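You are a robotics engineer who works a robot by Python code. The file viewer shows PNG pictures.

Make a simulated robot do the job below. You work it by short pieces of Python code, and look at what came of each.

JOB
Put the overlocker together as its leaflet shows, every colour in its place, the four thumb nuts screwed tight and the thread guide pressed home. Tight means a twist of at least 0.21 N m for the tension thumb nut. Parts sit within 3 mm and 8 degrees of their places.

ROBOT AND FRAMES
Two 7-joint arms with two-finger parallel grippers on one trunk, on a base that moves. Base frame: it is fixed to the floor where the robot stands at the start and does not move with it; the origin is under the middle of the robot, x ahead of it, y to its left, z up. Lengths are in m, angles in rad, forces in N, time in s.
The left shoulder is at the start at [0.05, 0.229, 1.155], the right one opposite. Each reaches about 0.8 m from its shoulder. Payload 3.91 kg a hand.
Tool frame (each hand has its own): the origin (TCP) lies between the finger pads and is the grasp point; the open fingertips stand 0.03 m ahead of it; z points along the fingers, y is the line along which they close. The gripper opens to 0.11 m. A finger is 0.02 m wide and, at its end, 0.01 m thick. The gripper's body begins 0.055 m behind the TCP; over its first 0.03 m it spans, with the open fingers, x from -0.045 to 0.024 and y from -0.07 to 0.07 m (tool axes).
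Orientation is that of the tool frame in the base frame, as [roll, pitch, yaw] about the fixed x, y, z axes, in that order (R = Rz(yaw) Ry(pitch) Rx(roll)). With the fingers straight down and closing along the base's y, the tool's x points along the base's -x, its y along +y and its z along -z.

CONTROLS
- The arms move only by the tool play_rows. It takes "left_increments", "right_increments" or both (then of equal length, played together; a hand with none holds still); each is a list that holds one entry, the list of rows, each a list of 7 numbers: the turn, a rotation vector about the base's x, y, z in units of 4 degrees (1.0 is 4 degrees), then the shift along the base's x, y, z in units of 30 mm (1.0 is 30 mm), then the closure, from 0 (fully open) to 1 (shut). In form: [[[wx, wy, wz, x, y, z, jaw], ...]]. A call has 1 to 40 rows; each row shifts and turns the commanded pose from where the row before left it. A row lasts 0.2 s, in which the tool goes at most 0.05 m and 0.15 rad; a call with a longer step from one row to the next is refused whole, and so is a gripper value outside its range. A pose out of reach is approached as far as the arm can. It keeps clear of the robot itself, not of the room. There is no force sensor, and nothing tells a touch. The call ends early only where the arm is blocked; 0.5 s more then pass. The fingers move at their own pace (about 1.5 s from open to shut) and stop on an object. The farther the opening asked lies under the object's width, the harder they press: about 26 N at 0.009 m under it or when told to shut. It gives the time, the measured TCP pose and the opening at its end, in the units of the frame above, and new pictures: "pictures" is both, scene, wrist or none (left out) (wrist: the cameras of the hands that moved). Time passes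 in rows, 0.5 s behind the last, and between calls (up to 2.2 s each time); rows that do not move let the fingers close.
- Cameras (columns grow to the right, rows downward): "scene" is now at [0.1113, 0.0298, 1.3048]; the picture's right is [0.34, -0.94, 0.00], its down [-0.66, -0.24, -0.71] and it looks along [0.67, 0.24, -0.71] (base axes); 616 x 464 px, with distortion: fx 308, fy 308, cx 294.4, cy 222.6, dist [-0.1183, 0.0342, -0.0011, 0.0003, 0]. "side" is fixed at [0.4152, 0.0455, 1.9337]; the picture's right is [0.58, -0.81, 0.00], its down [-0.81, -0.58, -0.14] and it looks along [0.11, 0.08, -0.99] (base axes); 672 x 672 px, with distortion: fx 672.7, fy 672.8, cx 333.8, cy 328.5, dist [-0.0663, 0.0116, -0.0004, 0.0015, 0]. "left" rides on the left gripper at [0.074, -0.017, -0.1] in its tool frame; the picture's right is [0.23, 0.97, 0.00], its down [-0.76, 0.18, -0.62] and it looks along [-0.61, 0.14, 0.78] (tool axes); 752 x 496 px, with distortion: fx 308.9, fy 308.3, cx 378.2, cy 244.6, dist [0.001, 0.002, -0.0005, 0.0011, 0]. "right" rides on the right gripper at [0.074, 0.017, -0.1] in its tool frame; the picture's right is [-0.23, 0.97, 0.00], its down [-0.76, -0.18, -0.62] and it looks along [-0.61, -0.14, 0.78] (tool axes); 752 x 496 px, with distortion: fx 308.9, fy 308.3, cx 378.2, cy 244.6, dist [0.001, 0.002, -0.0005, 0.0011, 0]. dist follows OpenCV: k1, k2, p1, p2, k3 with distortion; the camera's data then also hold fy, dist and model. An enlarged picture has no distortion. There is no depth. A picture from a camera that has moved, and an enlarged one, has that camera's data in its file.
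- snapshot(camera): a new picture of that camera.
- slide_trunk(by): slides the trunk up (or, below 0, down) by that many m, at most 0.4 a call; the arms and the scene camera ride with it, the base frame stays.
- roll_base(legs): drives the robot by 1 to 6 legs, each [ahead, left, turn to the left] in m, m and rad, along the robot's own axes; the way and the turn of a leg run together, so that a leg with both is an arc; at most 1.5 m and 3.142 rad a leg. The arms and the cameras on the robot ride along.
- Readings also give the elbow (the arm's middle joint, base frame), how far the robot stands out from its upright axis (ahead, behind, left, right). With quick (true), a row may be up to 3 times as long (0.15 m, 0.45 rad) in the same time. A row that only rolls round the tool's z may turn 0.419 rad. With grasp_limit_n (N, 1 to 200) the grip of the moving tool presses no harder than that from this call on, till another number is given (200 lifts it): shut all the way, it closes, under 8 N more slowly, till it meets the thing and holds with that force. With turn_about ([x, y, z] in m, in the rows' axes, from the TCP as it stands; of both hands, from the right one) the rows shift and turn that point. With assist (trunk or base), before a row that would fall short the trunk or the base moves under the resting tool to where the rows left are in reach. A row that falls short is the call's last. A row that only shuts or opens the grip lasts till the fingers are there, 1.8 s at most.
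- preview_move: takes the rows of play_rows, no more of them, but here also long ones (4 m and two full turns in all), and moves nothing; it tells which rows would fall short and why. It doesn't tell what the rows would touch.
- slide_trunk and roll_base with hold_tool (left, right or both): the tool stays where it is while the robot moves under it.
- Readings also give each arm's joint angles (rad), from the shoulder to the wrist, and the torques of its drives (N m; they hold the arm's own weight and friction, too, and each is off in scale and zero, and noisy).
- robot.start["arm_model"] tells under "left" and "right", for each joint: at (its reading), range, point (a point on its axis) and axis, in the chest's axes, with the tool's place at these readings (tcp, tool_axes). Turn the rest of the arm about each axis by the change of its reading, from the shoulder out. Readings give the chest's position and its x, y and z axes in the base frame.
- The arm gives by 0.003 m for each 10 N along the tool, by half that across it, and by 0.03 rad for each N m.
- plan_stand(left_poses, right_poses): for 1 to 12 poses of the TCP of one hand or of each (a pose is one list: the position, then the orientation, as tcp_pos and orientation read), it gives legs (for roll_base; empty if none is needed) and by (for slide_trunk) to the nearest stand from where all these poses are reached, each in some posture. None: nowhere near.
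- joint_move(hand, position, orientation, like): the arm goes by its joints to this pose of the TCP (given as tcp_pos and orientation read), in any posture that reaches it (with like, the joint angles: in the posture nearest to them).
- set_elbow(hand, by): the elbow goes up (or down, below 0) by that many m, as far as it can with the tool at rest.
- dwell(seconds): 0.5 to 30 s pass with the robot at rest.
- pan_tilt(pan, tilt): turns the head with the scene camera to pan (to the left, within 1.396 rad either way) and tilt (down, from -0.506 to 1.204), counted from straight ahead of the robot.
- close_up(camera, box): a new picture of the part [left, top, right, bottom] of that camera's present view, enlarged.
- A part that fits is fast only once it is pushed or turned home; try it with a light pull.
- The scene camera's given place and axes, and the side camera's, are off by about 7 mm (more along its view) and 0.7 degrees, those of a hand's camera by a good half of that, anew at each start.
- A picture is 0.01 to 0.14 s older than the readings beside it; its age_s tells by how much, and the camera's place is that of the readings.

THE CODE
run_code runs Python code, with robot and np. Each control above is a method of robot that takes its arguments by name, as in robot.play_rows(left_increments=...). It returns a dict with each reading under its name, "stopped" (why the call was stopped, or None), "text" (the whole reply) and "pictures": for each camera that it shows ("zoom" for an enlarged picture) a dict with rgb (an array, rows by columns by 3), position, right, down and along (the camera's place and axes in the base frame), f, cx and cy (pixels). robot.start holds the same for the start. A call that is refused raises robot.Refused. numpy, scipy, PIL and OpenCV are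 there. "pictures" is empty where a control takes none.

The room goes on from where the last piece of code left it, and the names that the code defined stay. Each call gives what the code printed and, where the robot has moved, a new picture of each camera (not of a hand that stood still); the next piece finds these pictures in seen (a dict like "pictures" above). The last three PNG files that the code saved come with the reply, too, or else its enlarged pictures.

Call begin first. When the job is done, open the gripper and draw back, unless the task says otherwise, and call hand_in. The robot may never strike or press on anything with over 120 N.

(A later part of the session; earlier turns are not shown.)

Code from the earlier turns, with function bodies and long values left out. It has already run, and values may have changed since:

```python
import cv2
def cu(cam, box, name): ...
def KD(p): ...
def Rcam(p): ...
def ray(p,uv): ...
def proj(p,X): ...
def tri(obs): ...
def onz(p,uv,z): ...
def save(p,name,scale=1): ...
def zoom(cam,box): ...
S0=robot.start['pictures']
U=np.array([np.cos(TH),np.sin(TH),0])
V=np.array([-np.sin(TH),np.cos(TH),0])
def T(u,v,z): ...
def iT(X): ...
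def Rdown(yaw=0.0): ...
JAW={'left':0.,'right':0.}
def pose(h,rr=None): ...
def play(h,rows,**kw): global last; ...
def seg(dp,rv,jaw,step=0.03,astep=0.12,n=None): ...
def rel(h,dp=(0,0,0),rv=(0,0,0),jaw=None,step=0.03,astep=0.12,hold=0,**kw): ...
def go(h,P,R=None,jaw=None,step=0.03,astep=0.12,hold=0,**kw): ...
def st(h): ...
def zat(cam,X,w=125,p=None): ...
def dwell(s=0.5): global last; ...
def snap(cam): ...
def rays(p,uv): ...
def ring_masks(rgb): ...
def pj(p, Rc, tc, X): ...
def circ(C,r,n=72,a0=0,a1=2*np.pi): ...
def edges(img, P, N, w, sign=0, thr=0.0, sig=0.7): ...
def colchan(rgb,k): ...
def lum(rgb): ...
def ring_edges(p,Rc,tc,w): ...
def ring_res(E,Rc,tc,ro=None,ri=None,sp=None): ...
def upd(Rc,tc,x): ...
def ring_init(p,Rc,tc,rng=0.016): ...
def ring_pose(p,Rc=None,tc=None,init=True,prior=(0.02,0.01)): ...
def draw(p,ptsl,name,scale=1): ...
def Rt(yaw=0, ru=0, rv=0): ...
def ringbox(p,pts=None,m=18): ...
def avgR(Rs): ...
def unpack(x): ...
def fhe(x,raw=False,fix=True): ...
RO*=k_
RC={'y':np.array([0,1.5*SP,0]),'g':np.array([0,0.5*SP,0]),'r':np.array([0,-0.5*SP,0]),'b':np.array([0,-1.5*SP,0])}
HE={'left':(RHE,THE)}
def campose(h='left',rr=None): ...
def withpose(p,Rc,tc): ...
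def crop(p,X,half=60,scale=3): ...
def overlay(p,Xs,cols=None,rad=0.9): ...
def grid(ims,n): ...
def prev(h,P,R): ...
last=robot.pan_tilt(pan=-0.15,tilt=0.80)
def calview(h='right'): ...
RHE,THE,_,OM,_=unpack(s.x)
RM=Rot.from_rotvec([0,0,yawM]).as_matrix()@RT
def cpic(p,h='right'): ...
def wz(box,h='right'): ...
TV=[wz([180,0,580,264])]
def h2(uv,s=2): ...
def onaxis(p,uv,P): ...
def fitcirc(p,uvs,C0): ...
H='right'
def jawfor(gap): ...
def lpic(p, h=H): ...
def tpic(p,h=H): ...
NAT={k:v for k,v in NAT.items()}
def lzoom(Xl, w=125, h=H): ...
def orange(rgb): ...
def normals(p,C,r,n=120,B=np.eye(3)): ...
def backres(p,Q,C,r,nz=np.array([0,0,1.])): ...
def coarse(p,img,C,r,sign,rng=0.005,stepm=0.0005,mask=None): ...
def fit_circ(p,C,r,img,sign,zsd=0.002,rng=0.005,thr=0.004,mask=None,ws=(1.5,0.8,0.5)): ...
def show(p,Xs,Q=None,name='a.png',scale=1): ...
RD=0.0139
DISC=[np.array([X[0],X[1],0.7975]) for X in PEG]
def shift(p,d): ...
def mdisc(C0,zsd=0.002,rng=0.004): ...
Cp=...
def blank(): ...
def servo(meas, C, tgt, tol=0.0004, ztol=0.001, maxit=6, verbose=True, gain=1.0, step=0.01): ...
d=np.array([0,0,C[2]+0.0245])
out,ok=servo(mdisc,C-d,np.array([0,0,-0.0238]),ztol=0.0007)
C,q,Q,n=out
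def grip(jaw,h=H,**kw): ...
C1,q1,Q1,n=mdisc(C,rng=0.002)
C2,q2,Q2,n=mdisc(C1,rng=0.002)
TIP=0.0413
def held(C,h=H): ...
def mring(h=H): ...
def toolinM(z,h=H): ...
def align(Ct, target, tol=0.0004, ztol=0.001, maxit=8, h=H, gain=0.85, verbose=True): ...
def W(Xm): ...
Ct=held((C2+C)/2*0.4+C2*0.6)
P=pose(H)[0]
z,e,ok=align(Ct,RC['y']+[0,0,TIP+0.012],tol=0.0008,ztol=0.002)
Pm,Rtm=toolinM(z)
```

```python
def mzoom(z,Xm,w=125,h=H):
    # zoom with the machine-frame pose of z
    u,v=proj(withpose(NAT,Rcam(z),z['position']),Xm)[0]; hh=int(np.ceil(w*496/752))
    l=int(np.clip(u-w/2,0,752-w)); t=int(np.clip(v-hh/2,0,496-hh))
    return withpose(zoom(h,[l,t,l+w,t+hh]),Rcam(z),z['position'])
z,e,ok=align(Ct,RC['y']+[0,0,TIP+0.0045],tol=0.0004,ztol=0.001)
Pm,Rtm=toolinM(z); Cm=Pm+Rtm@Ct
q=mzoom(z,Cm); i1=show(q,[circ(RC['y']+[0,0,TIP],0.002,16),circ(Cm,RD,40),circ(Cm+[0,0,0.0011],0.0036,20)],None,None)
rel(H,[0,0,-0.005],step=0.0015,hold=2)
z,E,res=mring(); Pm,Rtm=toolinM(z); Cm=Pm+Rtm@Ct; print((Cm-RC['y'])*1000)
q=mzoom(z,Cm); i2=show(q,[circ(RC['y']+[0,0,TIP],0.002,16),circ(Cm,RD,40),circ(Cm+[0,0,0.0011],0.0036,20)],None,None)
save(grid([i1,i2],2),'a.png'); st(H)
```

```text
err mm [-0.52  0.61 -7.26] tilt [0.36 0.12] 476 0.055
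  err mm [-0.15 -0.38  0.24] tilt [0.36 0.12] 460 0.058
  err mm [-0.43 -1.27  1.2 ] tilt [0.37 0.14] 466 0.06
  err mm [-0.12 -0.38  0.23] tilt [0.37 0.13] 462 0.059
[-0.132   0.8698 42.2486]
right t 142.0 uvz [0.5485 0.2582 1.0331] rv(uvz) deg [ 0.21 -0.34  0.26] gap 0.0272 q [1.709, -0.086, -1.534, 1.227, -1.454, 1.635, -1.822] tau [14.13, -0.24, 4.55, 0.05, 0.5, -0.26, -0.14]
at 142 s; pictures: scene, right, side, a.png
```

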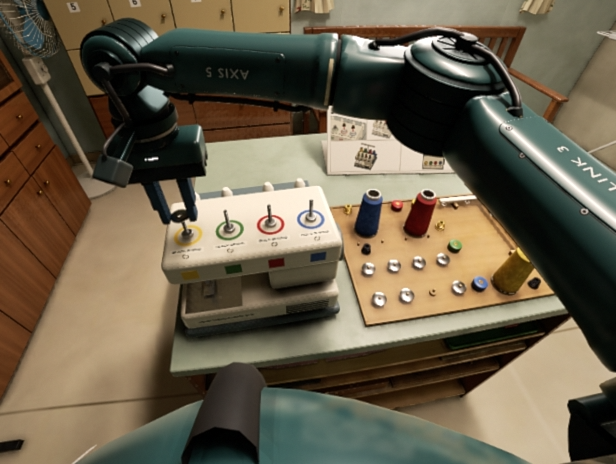

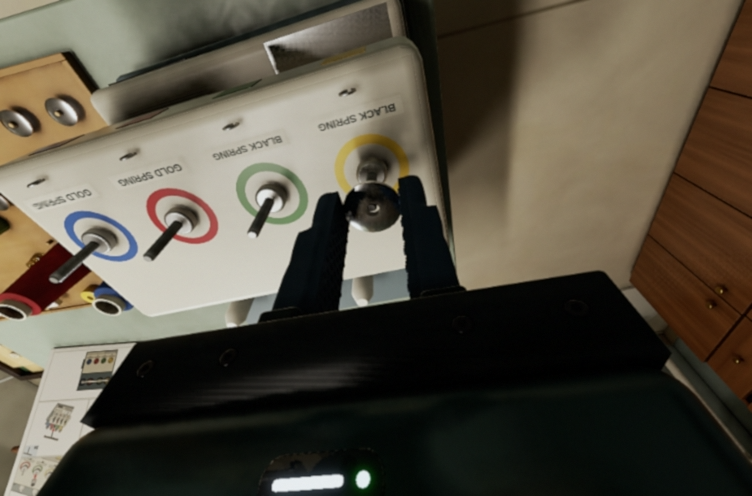

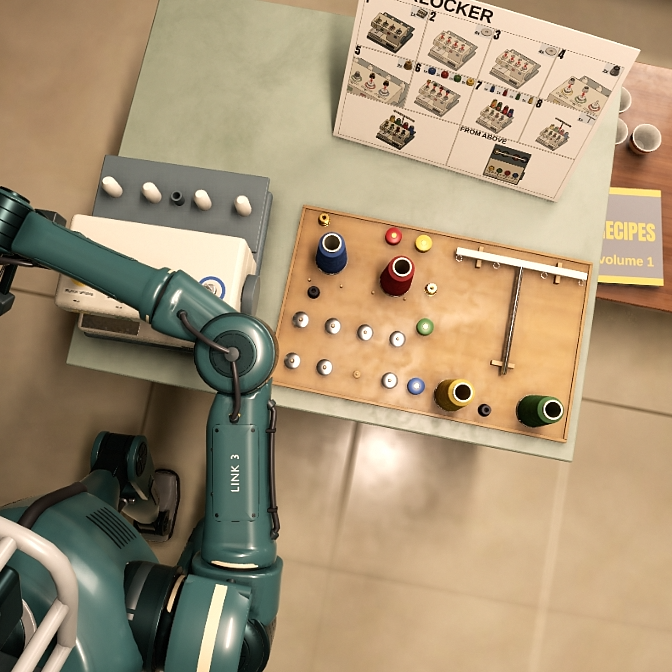

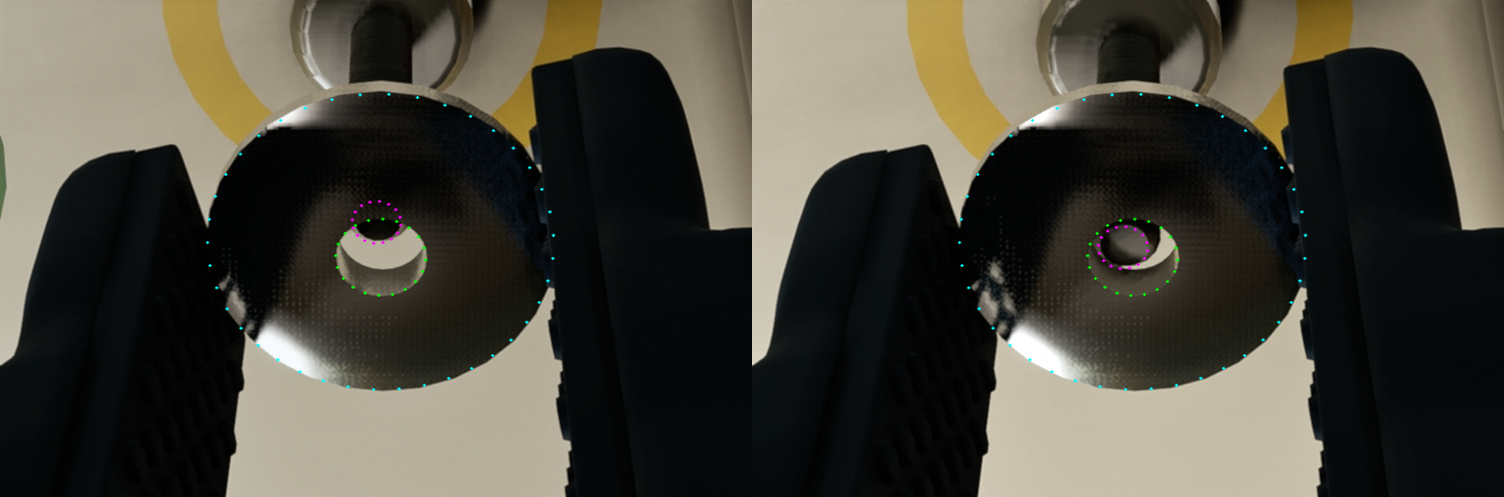

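```python
def descend(Ct,k,zs,step=0.002,h=H,verbose=True,base=None):
    base=RC[k] if base is None else base
    z,E,res=mring(h); Pm,Rtm=toolinM(z,h); Cm=Pm+Rtm@Ct
    for zt in zs:
        e=base+[0,0,zt]-Cm; e[:2]=np.clip(e[:2]*0.7,-0.001,0.001)
        rel(h,RM@e,step=step,hold=2)
        z,E,res=mring(h); Pm,Rtm=toolinM(z,h); Cm=Pm+Rtm@Ct
        if verbose: print('  at mm',((Cm-base)*1000).round(2),'aim z',zt*1000,len(res),'gap',last[h+'_finger_gap'])
        if Cm[2]-base[2]-zt>0.0035: print('  not following'); return z,Cm,False
    return z,Cm,True
z,Cm,ok=descend(Ct,'y',[0.033,0.022,0.013,0.0105])
q=mzoom(z,Cm); i1=show(q,[circ(RC['y']+[0,0,TIP],0.002,16),circ(Cm,RD,40),circ(Cm+[0,0,0.0011],0.0036,20)],None,None)
i2=zat('scene',W(RC['y']+[0,0,0.015]),90)['rgb']
save(grid([i1,i2],2),'a.png'); st(H)
```

```text
at mm [ 0.31  0.55 30.3 ] aim z 33.0 438 gap 0.0272
  at mm [ 0.08 -0.37 22.62] aim z 22.0 418 gap 0.0272
  at mm [ 0.09 -0.9  12.85] aim z 13.0 407 gap 0.0272
  at mm [ 0.25  0.12 10.71] aim z 10.5 408 gap 0.0272
right t 147.4 uvz [0.5491 0.2583 1.0011] rv(uvz) deg [0.21 0.17 0.38] gap 0.0272 q [1.656, -0.08, -1.569, 1.239, -1.484, 1.59, -1.82] tau [14.77, 0.1, 5.07, 0.46, 0.32, -0.17, -0.12]
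at 147 s; pictures: scene, right, side, a.png
```

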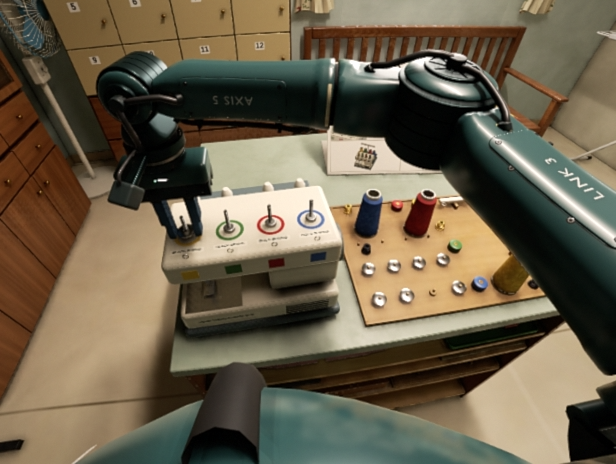

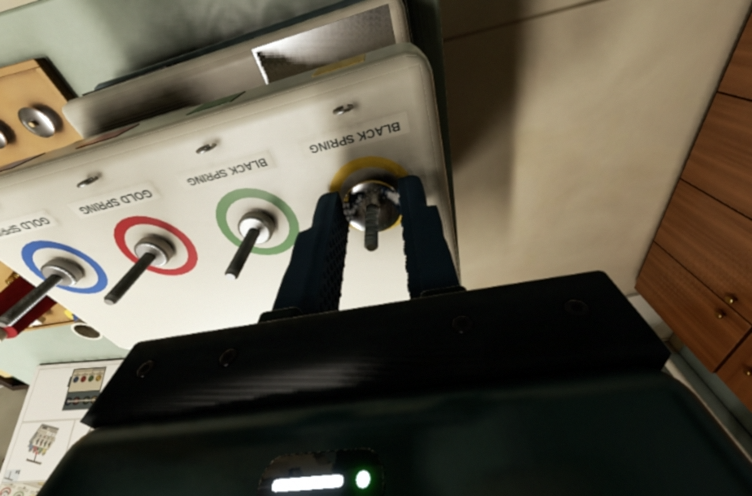

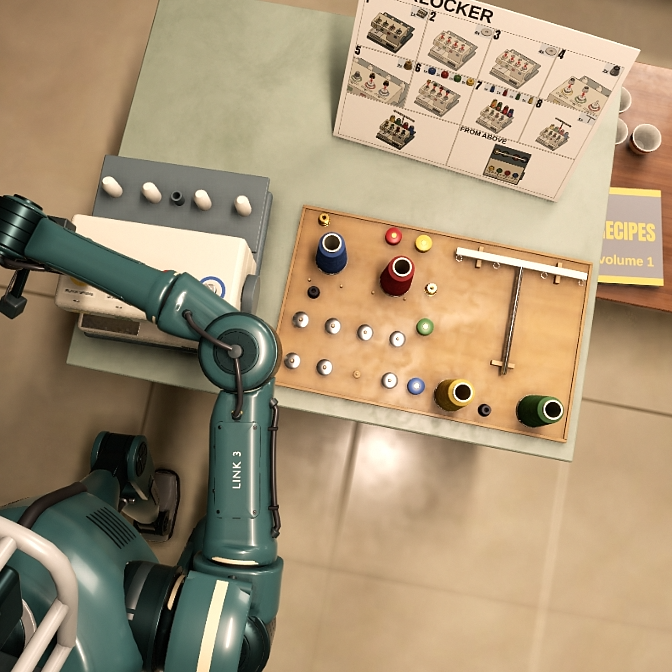

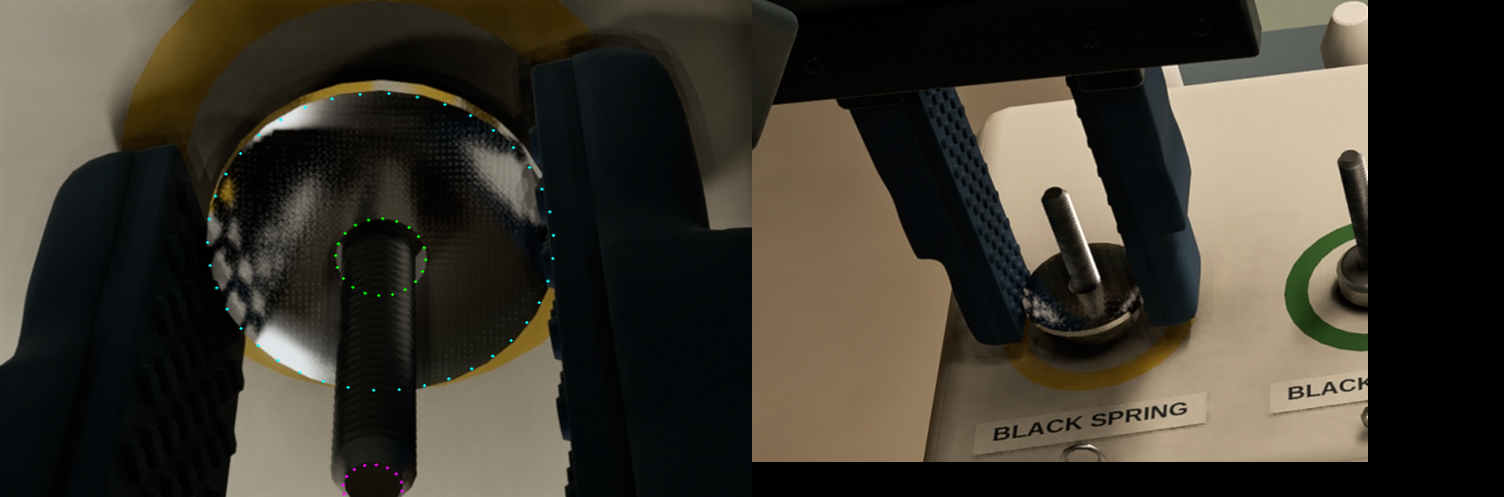

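```python
grip(jawfor(0.040)); dwell(0.5)
z,E,res=mring(); q=mzoom(z,RC['y']+[0,0,0.01])
i1=show(q,[circ(RC['y']+[0,0,0.0094],RD,40),circ(RC['y']+[0,0,0.0105],0.0036,20)],None,None)
rel(H,[0,0,0.07],step=0.015)
def safe_to(P,R,zsafe=1.075,jaw=None,step=0.04):
    p,_=pose(H)
    if p[2]<zsafe-0.006: rel(H,[0,0,zsafe-p[2]],step=0.03)
    go(H,[P[0],P[1],max(zsafe,P[2])],R,step=step,astep=0.14,jaw=jaw)
def pick_disc(i,yaw=0):
    R=Rt(yaw); X=DISC[i]+[0,0,0.001]
    safe_to(X,R,jaw=jawfor(0.044))
    go(H,X+[0,0,0.10],R,step=0.035)
    go(H,X+[0,0,0.046],R,step=0.02,hold=2)
    out,ok=servo(mdisc,X-pose(H)[0],np.array([0,0,-0.043]),tol=0.0012,ztol=0.004)
    C=out[0]; d=np.array([C[0],C[1],C[2]+0.0250]); rel(H,d,step=0.006,hold=2)
    out,ok=servo(mdisc,C-d,np.array([0,0,-0.024]),tol=0.0007,ztol=0.0009,gain=0.8)
    C,q,Q,n=out
    if n<45 or np.linalg.norm(C[:2])>0.0012 or abs(C[2]+0.024)>0.0015: show(q,[circ(C,RD,60)],Q); raise RuntimeError('not centred')
    grip(1.0,grasp_limit_n=14); dwell(0.5)
    rel(H,[0,0,0.012],step=0.003); rel(H,[0,0,0.04],step=0.015,hold=1)
    C2,q2,Q2,n=mdisc(C,rng=0.002); print('lifted',(iT(C2)*1000).round(2),n,'gap',last[H+'_finger_gap'])
    im=show(q2,[circ(C2,RD,60),circ(C2+[0,0,0.0011],0.0036,24)],None,None)
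    if n<45 or not 0.025<last[H+'_finger_gap']<0.029: save(im,'a.png'); raise RuntimeError('bad hold')
    return held(C2*0.8+C*0.2),im
Ct,i2=pick_disc(3)
save(grid([i1,i2],2),'a.png')
```

```text
err mm [-1.85  0.63 -2.84] 98
  err mm [0.33 0.17 0.08] 103
  err mm [ 1.26 -2.06  0.14] 91
  err mm [ 0.58 -0.67 -0.02] 97
  err mm [ 0.73  0.33 -0.14] 98
  err mm [-0.29  0.53 -0.16] 97
lifted [ -0.11   0.05 -24.54] 82 gap 0.0273
at 164 s; pictures: scene, right, side, a.png
```

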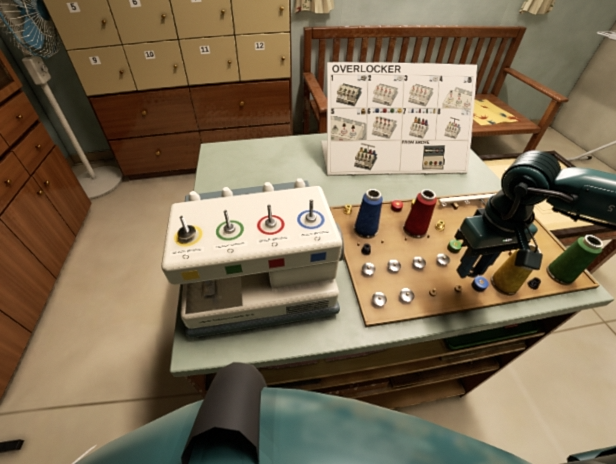

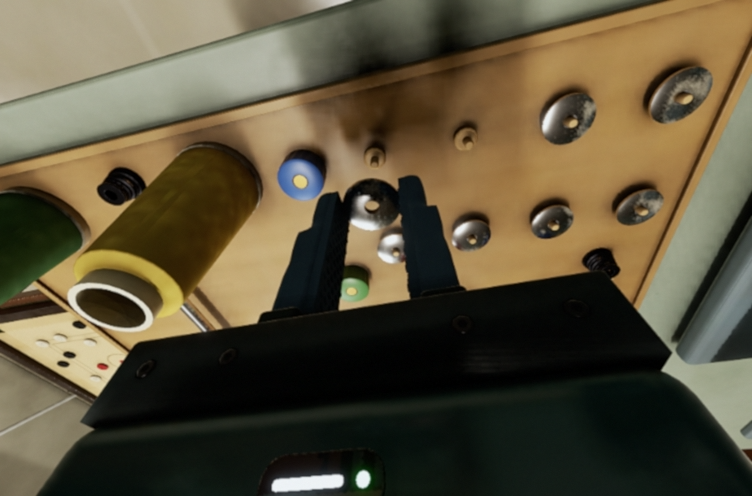

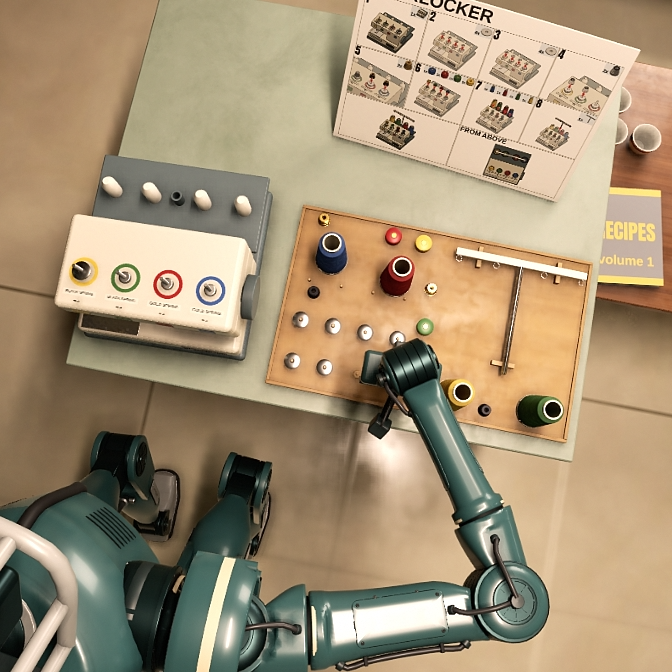

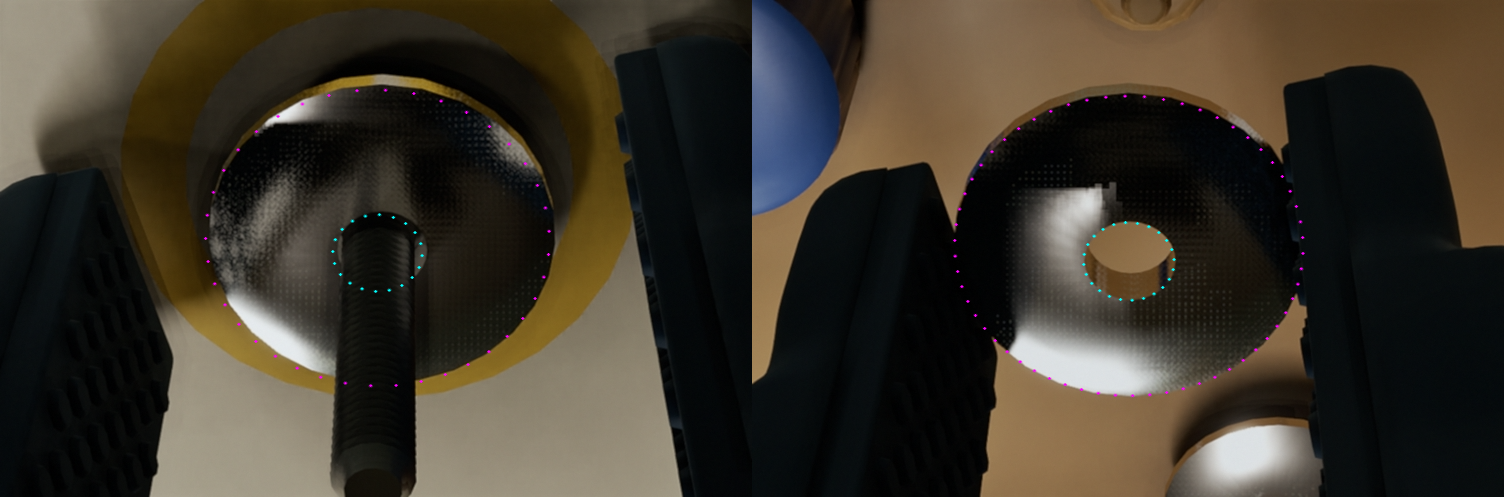

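```python
def half(im): return cv2.resize(im,None,fx=0.66,fy=0.66,interpolation=cv2.INTER_AREA)
def place_disc(Ct,k,layer,yaw=0):
    R=Rt(yaw); zf=0.0088+0.004*layer
    X=W(RC[k]+[0,0,TIP+0.016])-R@Ct
    safe_to(X,R); go(H,X,R,step=0.015,hold=2)
    z,e,ok=align(Ct,RC[k]+[0,0,TIP+0.011],tol=0.002,ztol=0.006)
    z,e,ok=align(Ct,RC[k]+[0,0,TIP+0.0052],tol=0.0005,ztol=0.0012)
    if np.linalg.norm(e[:2])>0.0008: raise RuntimeError('not aligned')
    z,Cm,ok=descend(Ct,k,[TIP-0.002],step=0.0015)
    q=mzoom(z,Cm); i1=show(q,[circ(RC[k]+[0,0,TIP],0.002,16),circ(Cm,RD,40),circ(Cm+[0,0,0.0011],0.0036,20)],None,None)
    if not ok or Cm[2]>TIP+0.0005: save(i1,'a.png'); raise RuntimeError('not entered')
    z,Cm,ok=descend(Ct,k,[0.029,zf+0.007,zf+0.0015],step=0.003)
    q=mzoom(z,Cm); i2=show(q,[circ(RC[k]+[0,0,TIP],0.002,16),circ(Cm,RD,40),circ(Cm+[0,0,0.0011],0.0036,20)],None,None)
    if not ok: save(i2,'a.png'); raise RuntimeError('stuck')
    grip(jawfor(0.040)); dwell(0.5)
    z,E,res=mring(); q=mzoom(z,RC[k]+[0,0,zf])
    i3=show(q,[circ(RC[k]+[0,0,zf],RD,40)],None,None)
    rel(H,[0,0,0.07],step=0.015)
    return [half(i) for i in (i1,i2,i3)]
ims=place_disc(Ct,'g',0)
Ct,i2=pick_disc(1)
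save(grid(ims+[half(i2)],2),'a.png')
```

```text
err mm [-2.03  1.48 -4.04] tilt [ 0.16 -0.09] 389 0.049
  err mm [0.43 0.96 0.21] tilt [ 0.16 -0.09] 360 0.055
  err mm [ 0.43  0.96 -5.62] tilt [ 0.16 -0.08] 376 0.052
  err mm [ 1.11 -1.26  0.02] tilt [ 0.16 -0.11] 333 0.056
  err mm [-0.12  0.45 -0.02] tilt [ 0.15 -0.09] 350 0.054
  at mm [-0.35 -0.18 39.  ] aim z 39.300000000000004 328 gap 0.0273
  at mm [-0.34  0.03 29.57] aim z 29.0 330 gap 0.0273
  at mm [-0.41 -0.07 16.83] aim z 15.8 298 gap 0.0273
  at mm [0.39 0.81 9.09] aim z 10.3 278 gap 0.0273
  err mm [-1.9  -2.92 -2.5 ] 103
  err mm [-1.53  0.33  0.09] 102
  err mm [-0.06  0.16  1.14] 99
  err mm [-1.04 -0.73 -2.63] 93
  err mm [0.69 0.48 0.18] 87
  err mm [ 0.51 -0.4   0.24] 84
lifted [  1.17  -0.01 -24.55] 81 gap 0.0272
at 193 s; pictures: scene, right, side, a.png
```

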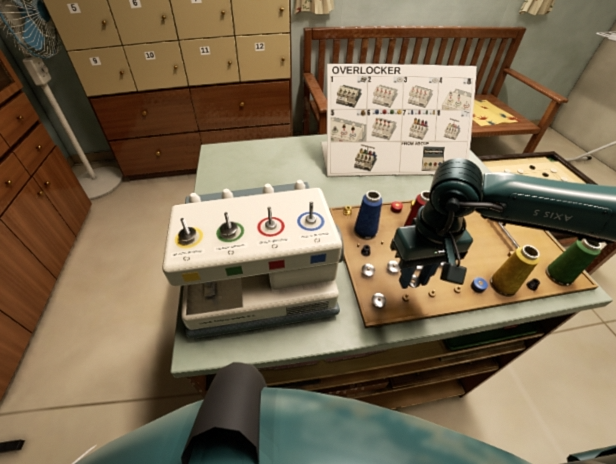

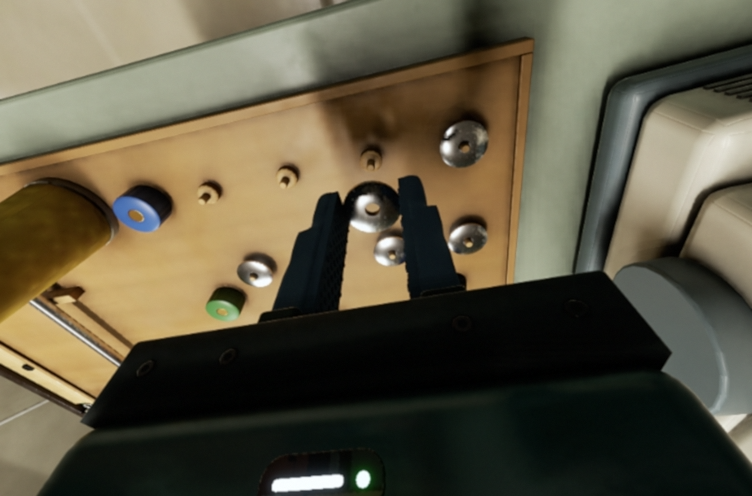

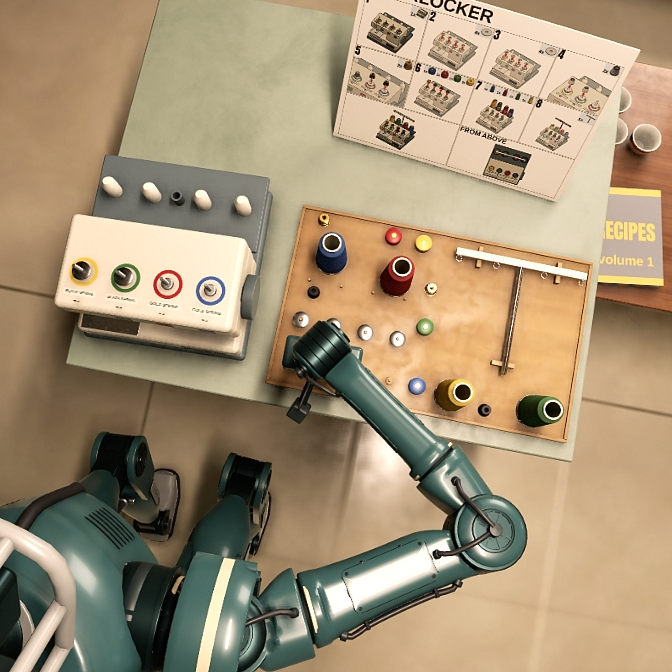

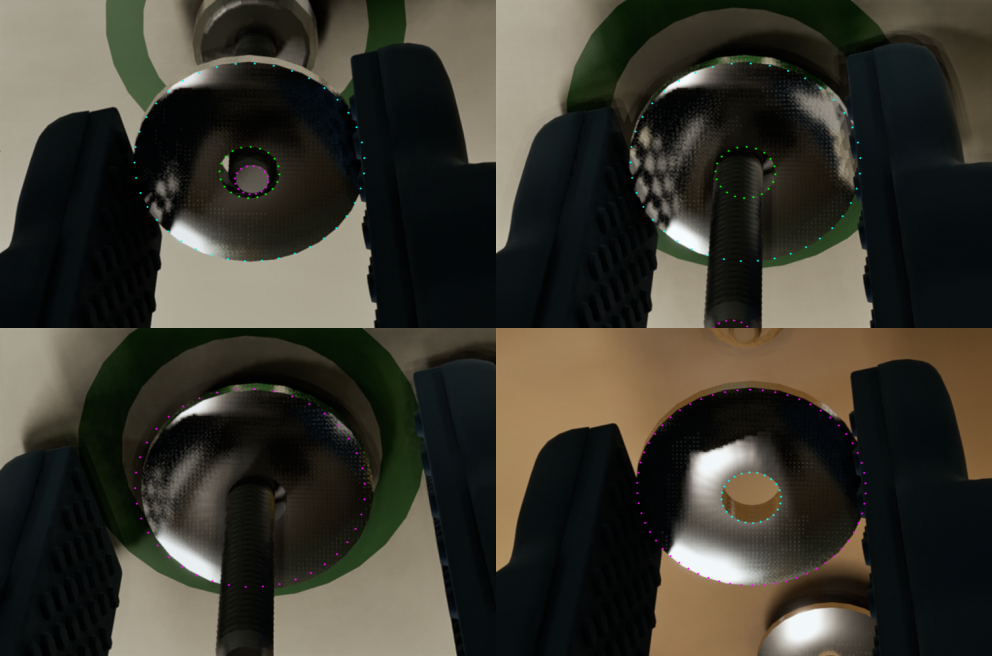

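```python
def cur_yaw(h=H):
    R=pose(h)[1]; x=R[:,0]; y=np.degrees(np.arctan2(-x@V,-x@U))
    est=-np.degrees(last[h+'_joint angles'][6]+2.15)
    return y+360*np.round((est-y)/360)
def go_yaw(P,yaw,jaw=None,step=0.04,astep=0.14,hold=0,h=H):
    p,R0=pose(h); dy=np.radians(yaw-cur_yaw(h))
    jaw=JAW[h] if jaw is None else jaw
    if abs(dy)<2.0: return go(h,P,Rt(yaw),jaw,step,astep,hold)
    return rel(h,np.asarray(P)-p,[0,0,dy],jaw,step,astep,hold)
def safe_to(P,R,zsafe=1.075,jaw=None,step=0.04,yaw=None):
    p,_=pose(H)
    if p[2]<zsafe-0.006: rel(H,[0,0,zsafe-p[2]],step=0.03)
    go_yaw([P[0],P[1],max(zsafe,P[2])],YAW if yaw is None else yaw,step=step,jaw=jaw)
YAW=0
ims=place_disc(Ct,'r',0)
print('handwheel',[iT(onz(S0['side'],uv,0.90)) for uv in [(262,283),(254,318)]], 'ring b by side',iT(onz(S0['side'],(211,290),0.9657)), iT(W(RC['b'])))
print('blue cone top',iT(onz(S0['side'],(332,245),0.895)),'red',iT(onz(S0['side'],(402,267),0.895)),'disc4',iT(onz(S0['side'],(301,320),0.80)),iT(DISC[4]))
YAW=-270
safe_to(DISC[0],None,jaw=jawfor(0.044)); st(H)
go(H,DISC[0]+[0,0,0.15],Rt(YAW)); st(H)
save(grid(ims,3),'a.png')
```

```text
err mm [-0.89 -0.9  -5.1 ] tilt [-0.15 -0.24] 377 0.054
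  err mm [ -0.89  -0.84 -10.87] tilt [-0.14 -0.21] 317 0.051
  err mm [ 0.48  1.19 -1.85] tilt [-0.19 -0.23] 305 0.051
  err mm [-0.93 -0.65 -0.06] tilt [-0.2  -0.21] 311 0.053
  err mm [ 0.18  0.17 -0.95] tilt [-0.19 -0.23] 321 0.052
  at mm [-0.02 -0.79 39.08] aim z 39.300000000000004 282 gap 0.0272
  at mm [-0.   -0.8  29.43] aim z 29.0 268 gap 0.0272
  at mm [-0.19 -0.39 15.14] aim z 15.8 241 gap 0.0272
  at mm [-0.16 -0.25 11.19] aim z 10.3 248 gap 0.0272
handwheel [array([0.5873, 0.0167, 0.9   ]), array([0.5306, 0.0179, 0.9   ])] ring b by side [0.5512 0.0789 0.9657] [0.5564 0.0658 0.9657]
blue cone top [ 0.6689 -0.0797  0.895 ] red [ 0.6541 -0.1951  0.895 ] disc4 [ 0.555  -0.0471  0.8   ] [ 0.564  -0.0599  0.7975]
right t 216.5 uvz [ 0.4899 -0.0598  1.0725] rv(uvz) deg [-0.21 -0.21 89.53] gap 0.044 q [2.053, 0.942, -1.792, 2.042, -1.248, 1.597, 2.658] tau [10.98, -3.14, 4.67, -1.03, 0.26, -0.15, -0.14]
right t 217.9 uvz [ 0.4914 -0.0597  0.9475] rv(uvz) deg [-0.21 -0.03 90.1 ] gap 0.044 q [1.817, 0.939, -1.943, 2.087, -1.531, 1.351, 2.69] tau [11.72, -1.66, 4.82, 0.65, 0.25, -0.13, -0.11]
at 218 s; pictures: scene, right, side, a.png
```

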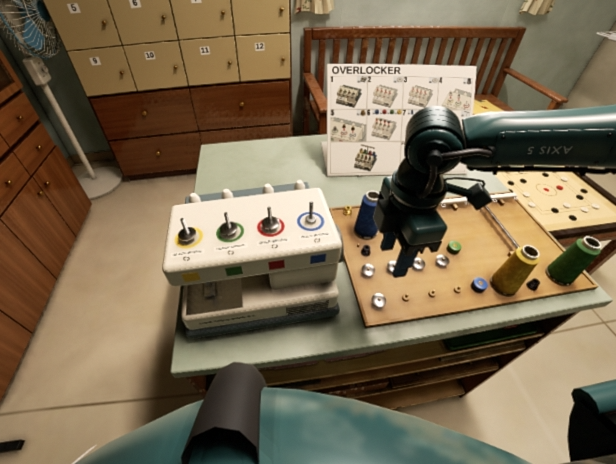

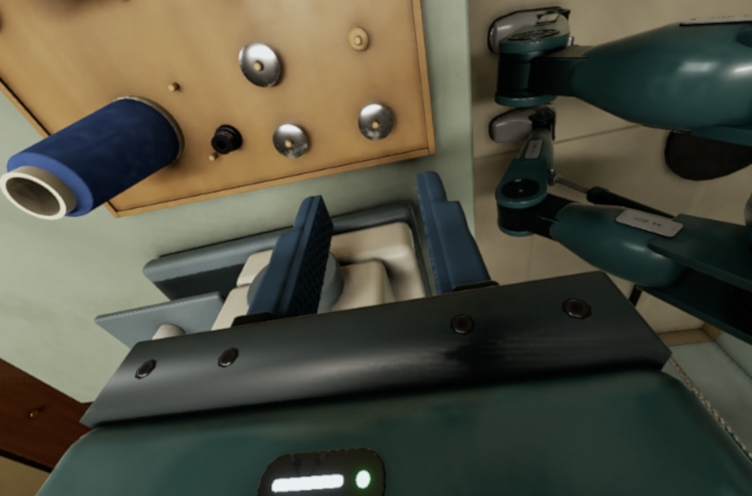

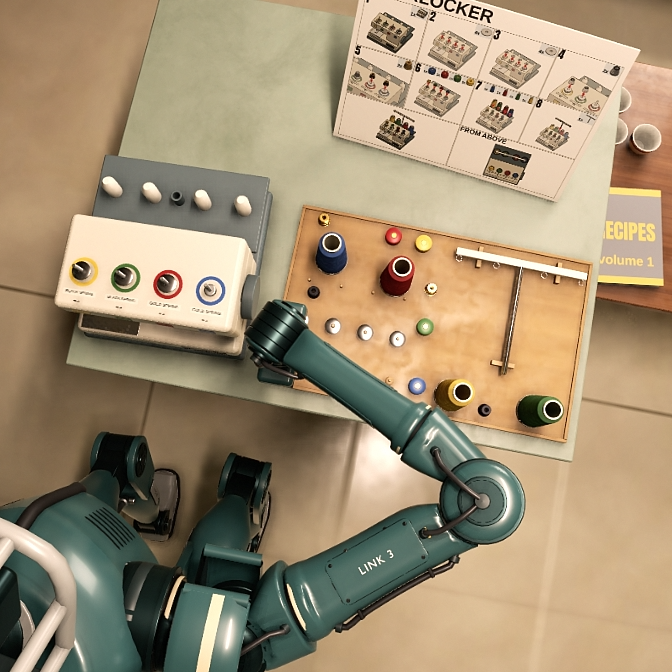

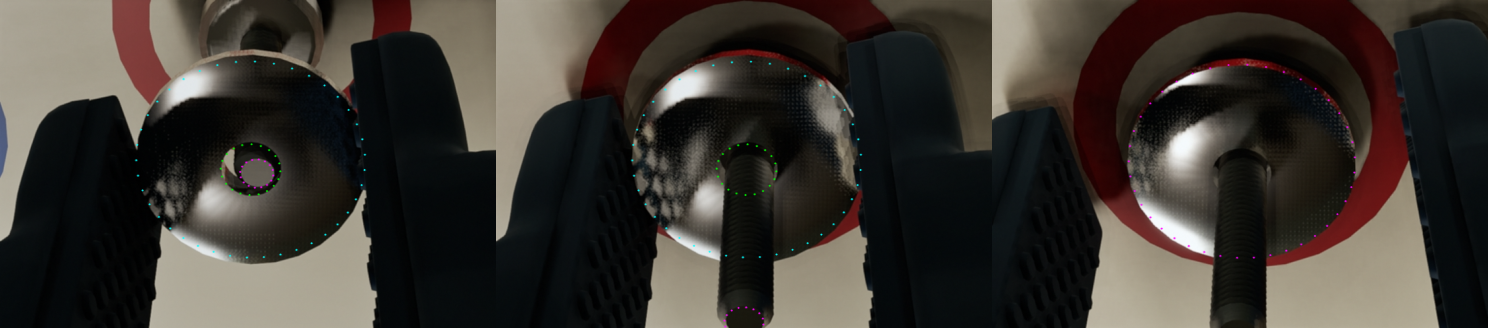

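```python
Ct,i0=pick_disc(0,YAW)
YAW=0
ims=place_disc(Ct,'b',0)
save(grid([half(i0)]+ims,2),'a.png')
save(zat('scene',W([0,0,0.01]),190),'b.png',1.5)
```

```text
err mm [-1.34  0.74 -1.79] 108
  err mm [-0.57 -1.4  -1.42] 107
  err mm [-0.22 -0.24 -1.29] 105
  err mm [ 0.64 -0.    0.72] 86
lifted [ -0.31   0.57 -24.49] 62 gap 0.0272
  err mm [ 0.94  1.5  -3.93] tilt [0.08 0.26] 279 0.052
  err mm [ 0.93  1.5  -9.72] tilt [0.07 0.27] 263 0.051
  err mm [-0.43 -0.55  0.27] tilt [0.14 0.3 ] 277 0.047
  err mm [-0.1  -0.31 -0.45] tilt [0.11 0.28] 255 0.045
  at mm [-0.3   0.46 39.16] aim z 39.300000000000004 226 gap 0.0272
  at mm [-0.84 -0.18 28.75] aim z 29.0 188 gap 0.0272
  at mm [-0.26  0.56 15.59] aim z 15.8 147 gap 0.0272
  at mm [0.82 0.41 9.99] aim z 10.3 118 gap 0.0272
at 249 s; pictures: scene, right, side, a.png, b.png
```

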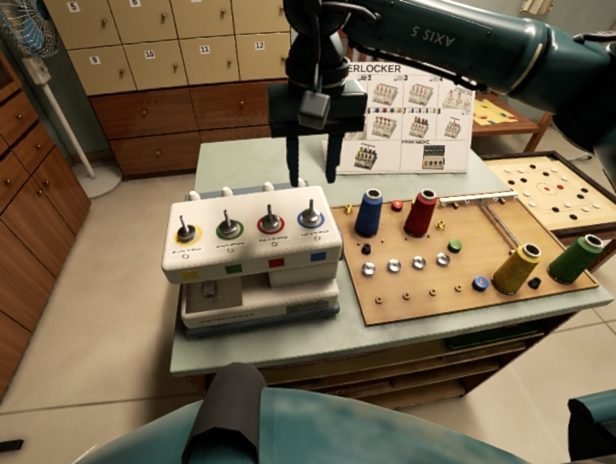

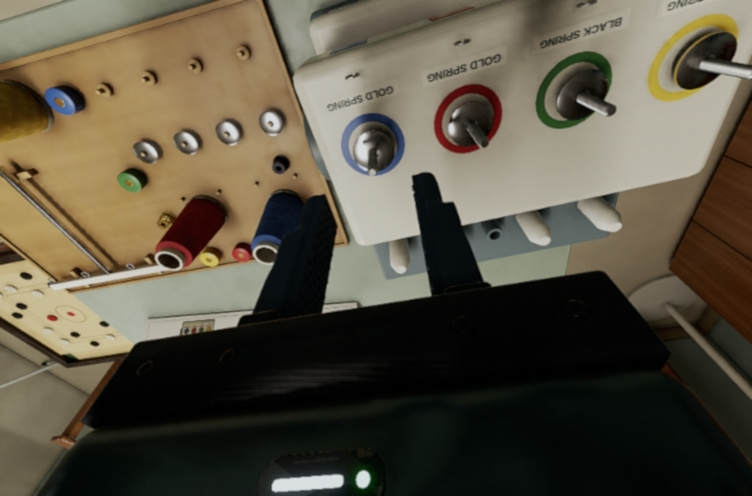

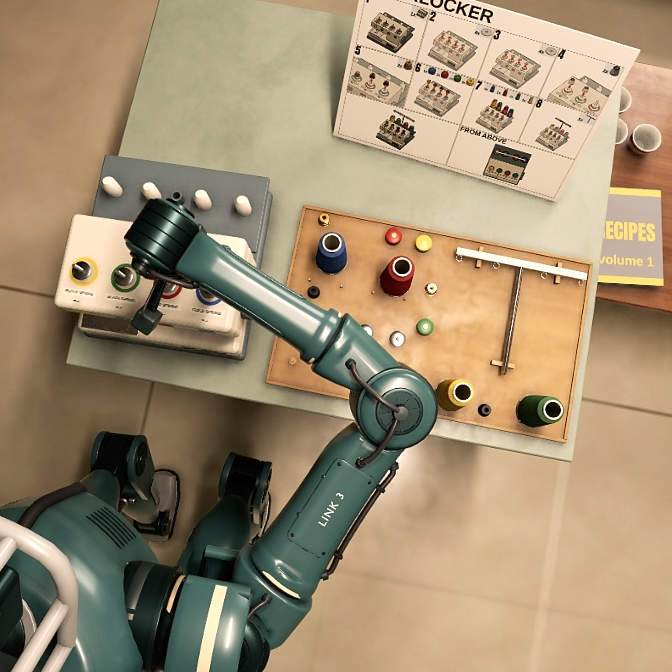

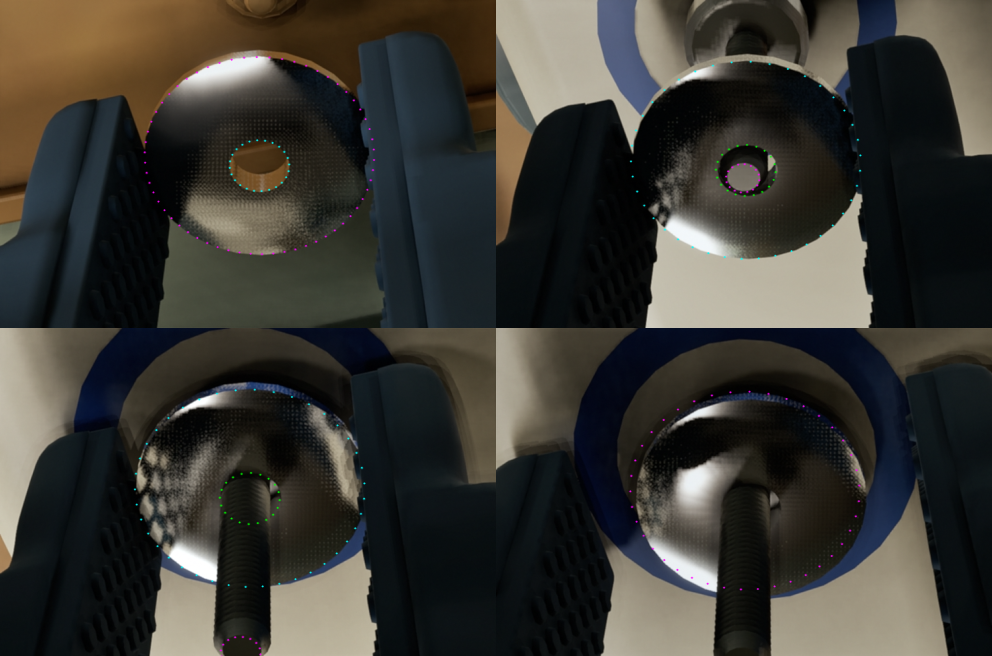

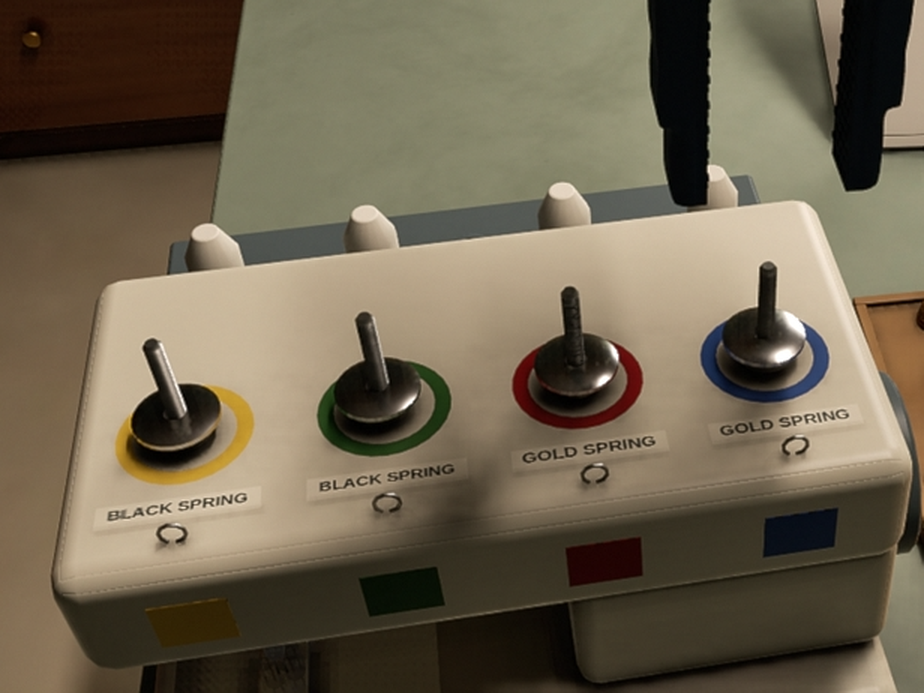

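```python
X,e=tri([(TV[0],h2((1112,808))),(TV[2],h2((1118,737)))]); print('black spring 1 top',iT(X),e); SB1=X
def pick_disc(i,yaw=0,zt=-0.0248,gap=0.044):
    global YAW
    YAW=yaw; R=Rt(yaw); X=DISC[i]+[0,0,0.001]
    safe_to(X,R,jaw=jawfor(gap))
    go(H,X+[0,0,0.10],R,step=0.035)
    go(H,X+[0,0,0.048],R,step=0.02,hold=2)
    out,ok=servo(mdisc,X-pose(H)[0],np.array([0,0,-0.044]),tol=0.0012,ztol=0.004)
    C=out[0]; d=np.array([C[0],C[1],C[2]-zt+0.0005]); rel(H,d,step=0.006,hold=2)
    out,ok=servo(mdisc,C-d,np.array([0,0,zt]),tol=0.0007,ztol=0.0007,gain=0.8)
    C,q,Q,n=out
    if n<45 or np.linalg.norm(C[:2])>0.0012 or abs(C[2]-zt)>0.0012: show(q,[circ(C,RD,60)],Q); raise RuntimeError('not centred')
    grip(1.0,grasp_limit_n=14); dwell(0.5)
    rel(H,[0,0,0.012],step=0.003); rel(H,[0,0,0.03],step=0.015,hold=1)
    C2,q2,Q2,n=mdisc(C,rng=0.002); print('lifted',(iT(C2)*1000).round(2),n,'gap',last[H+'_finger_gap'])
    im=show(q2,[circ(C2,RD,60),circ(C2+[0,0,0.0011],0.0036,24)],None,None)
    if n<45 or not 0.025<last[H+'_finger_gap']<0.029: save(im,'a.png'); raise RuntimeError('bad hold')
    return held(C2*0.8+C*0.2),im
def place_disc(Ct,k,layer,yaw=0):
    global YAW
    YAW=yaw; R=Rt(yaw); zf=0.0088+0.004*layer
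    X=W(RC[k]+[0,0,TIP+0.014])-R@Ct
    safe_to(X,R); go(H,X,R,step=0.015,hold=2)
    z,e,ok=align(Ct,RC[k]+[0,0,TIP+0.011],tol=0.002,ztol=0.006)
    rel(H,RM@(e+[0,0,-0.0055]),step=0.004,hold=2)
    z,e,ok=align(Ct,RC[k]+[0,0,TIP+0.0052],tol=0.0005,ztol=0.0012)
    if np.linalg.norm(e[:2])>0.0008: raise RuntimeError('not aligned')
    z,Cm,ok=descend(Ct,k,[TIP-0.002],step=0.0015)
    q=mzoom(z,Cm); i1=show(q,[circ(RC[k]+[0,0,TIP],0.002,16),circ(Cm,RD,40),circ(Cm+[0,0,0.0011],0.0036,20)],None,None)
    if not ok or Cm[2]>TIP+0.0005: save(i1,'a.png'); raise RuntimeError('not entered')
    z,Cm,ok=descend(Ct,k,[0.030,zf+0.007,zf+0.0022],step=0.003)
    q=mzoom(z,Cm); i2=show(q,[circ(RC[k]+[0,0,TIP],0.002,16),circ(Cm,RD,40),circ(Cm+[0,0,0.0011],0.0036,20)],None,None)
    if not ok: save(i2,'a.png'); raise RuntimeError('stuck')
    grip(jawfor(0.040)); dwell(0.5)
    z,E,res=mring(); q=mzoom(z,RC[k]+[0,0,zf])
    i3=show(q,[circ(RC[k]+[0,0,zf],RD,40)],None,None)
    rel(H,[0,0,0.07],step=0.015)
    return [half(i) for i in (i1,i2,i3)]
Ct,i0=pick_disc(6)
ims=place_disc(Ct,'y',1)
save(grid([half(i0)]+ims,2),'a.png')
```

```text
black spring 1 top [ 0.6137 -0.0738  0.8063] [0.0011, 0.0011]
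  err mm [ 0.01  0.27 -2.96] 91
  err mm [ 1.79  0.17 -1.3 ] 87
  err mm [-0.2   0.54 -0.36] 83
lifted [  0.61   0.19 -26.34] 82 gap 0.0273
  err mm [ 0.87 -1.57 -4.7 ] tilt [-0.09 -0.07] 259 0.046
  err mm [ 0.18 -2.25  0.12] tilt [-0.05 -0.05] 249 0.044
  err mm [0.81 0.08 0.07] tilt [-0.06 -0.05] 256 0.048
  err mm [-1.29  0.59  0.15] tilt [-0.07 -0.04] 242 0.045
  err mm [0.81 0.1  0.2 ] tilt [-0.06 -0.05] 248 0.042
  err mm [0.68 0.19 0.18] tilt [-0.05 -0.05] 249 0.043
  err mm [-0.36  0.42  0.17] tilt [-0.06 -0.05] 245 0.046
  err mm [-0.48 -0.7  -0.83] tilt [-0.08 -0.04] 241 0.041
  err mm [0.34 0.13 0.53] tilt [-0.05 -0.05] 246 0.043
  at mm [ 0.18  0.68 40.03] aim z 39.300000000000004 243 gap 0.0273
  at mm [ 0.06  0.6  30.24] aim z 30.0 234 gap 0.0273
  at mm [-0.15 -0.52 19.79] aim z 19.8 218 gap 0.0273
  at mm [-0.16 -0.43 14.49] aim z 15.000000000000002 219 gap 0.0273
at 278 s; pictures: scene, right, side, a.png
```

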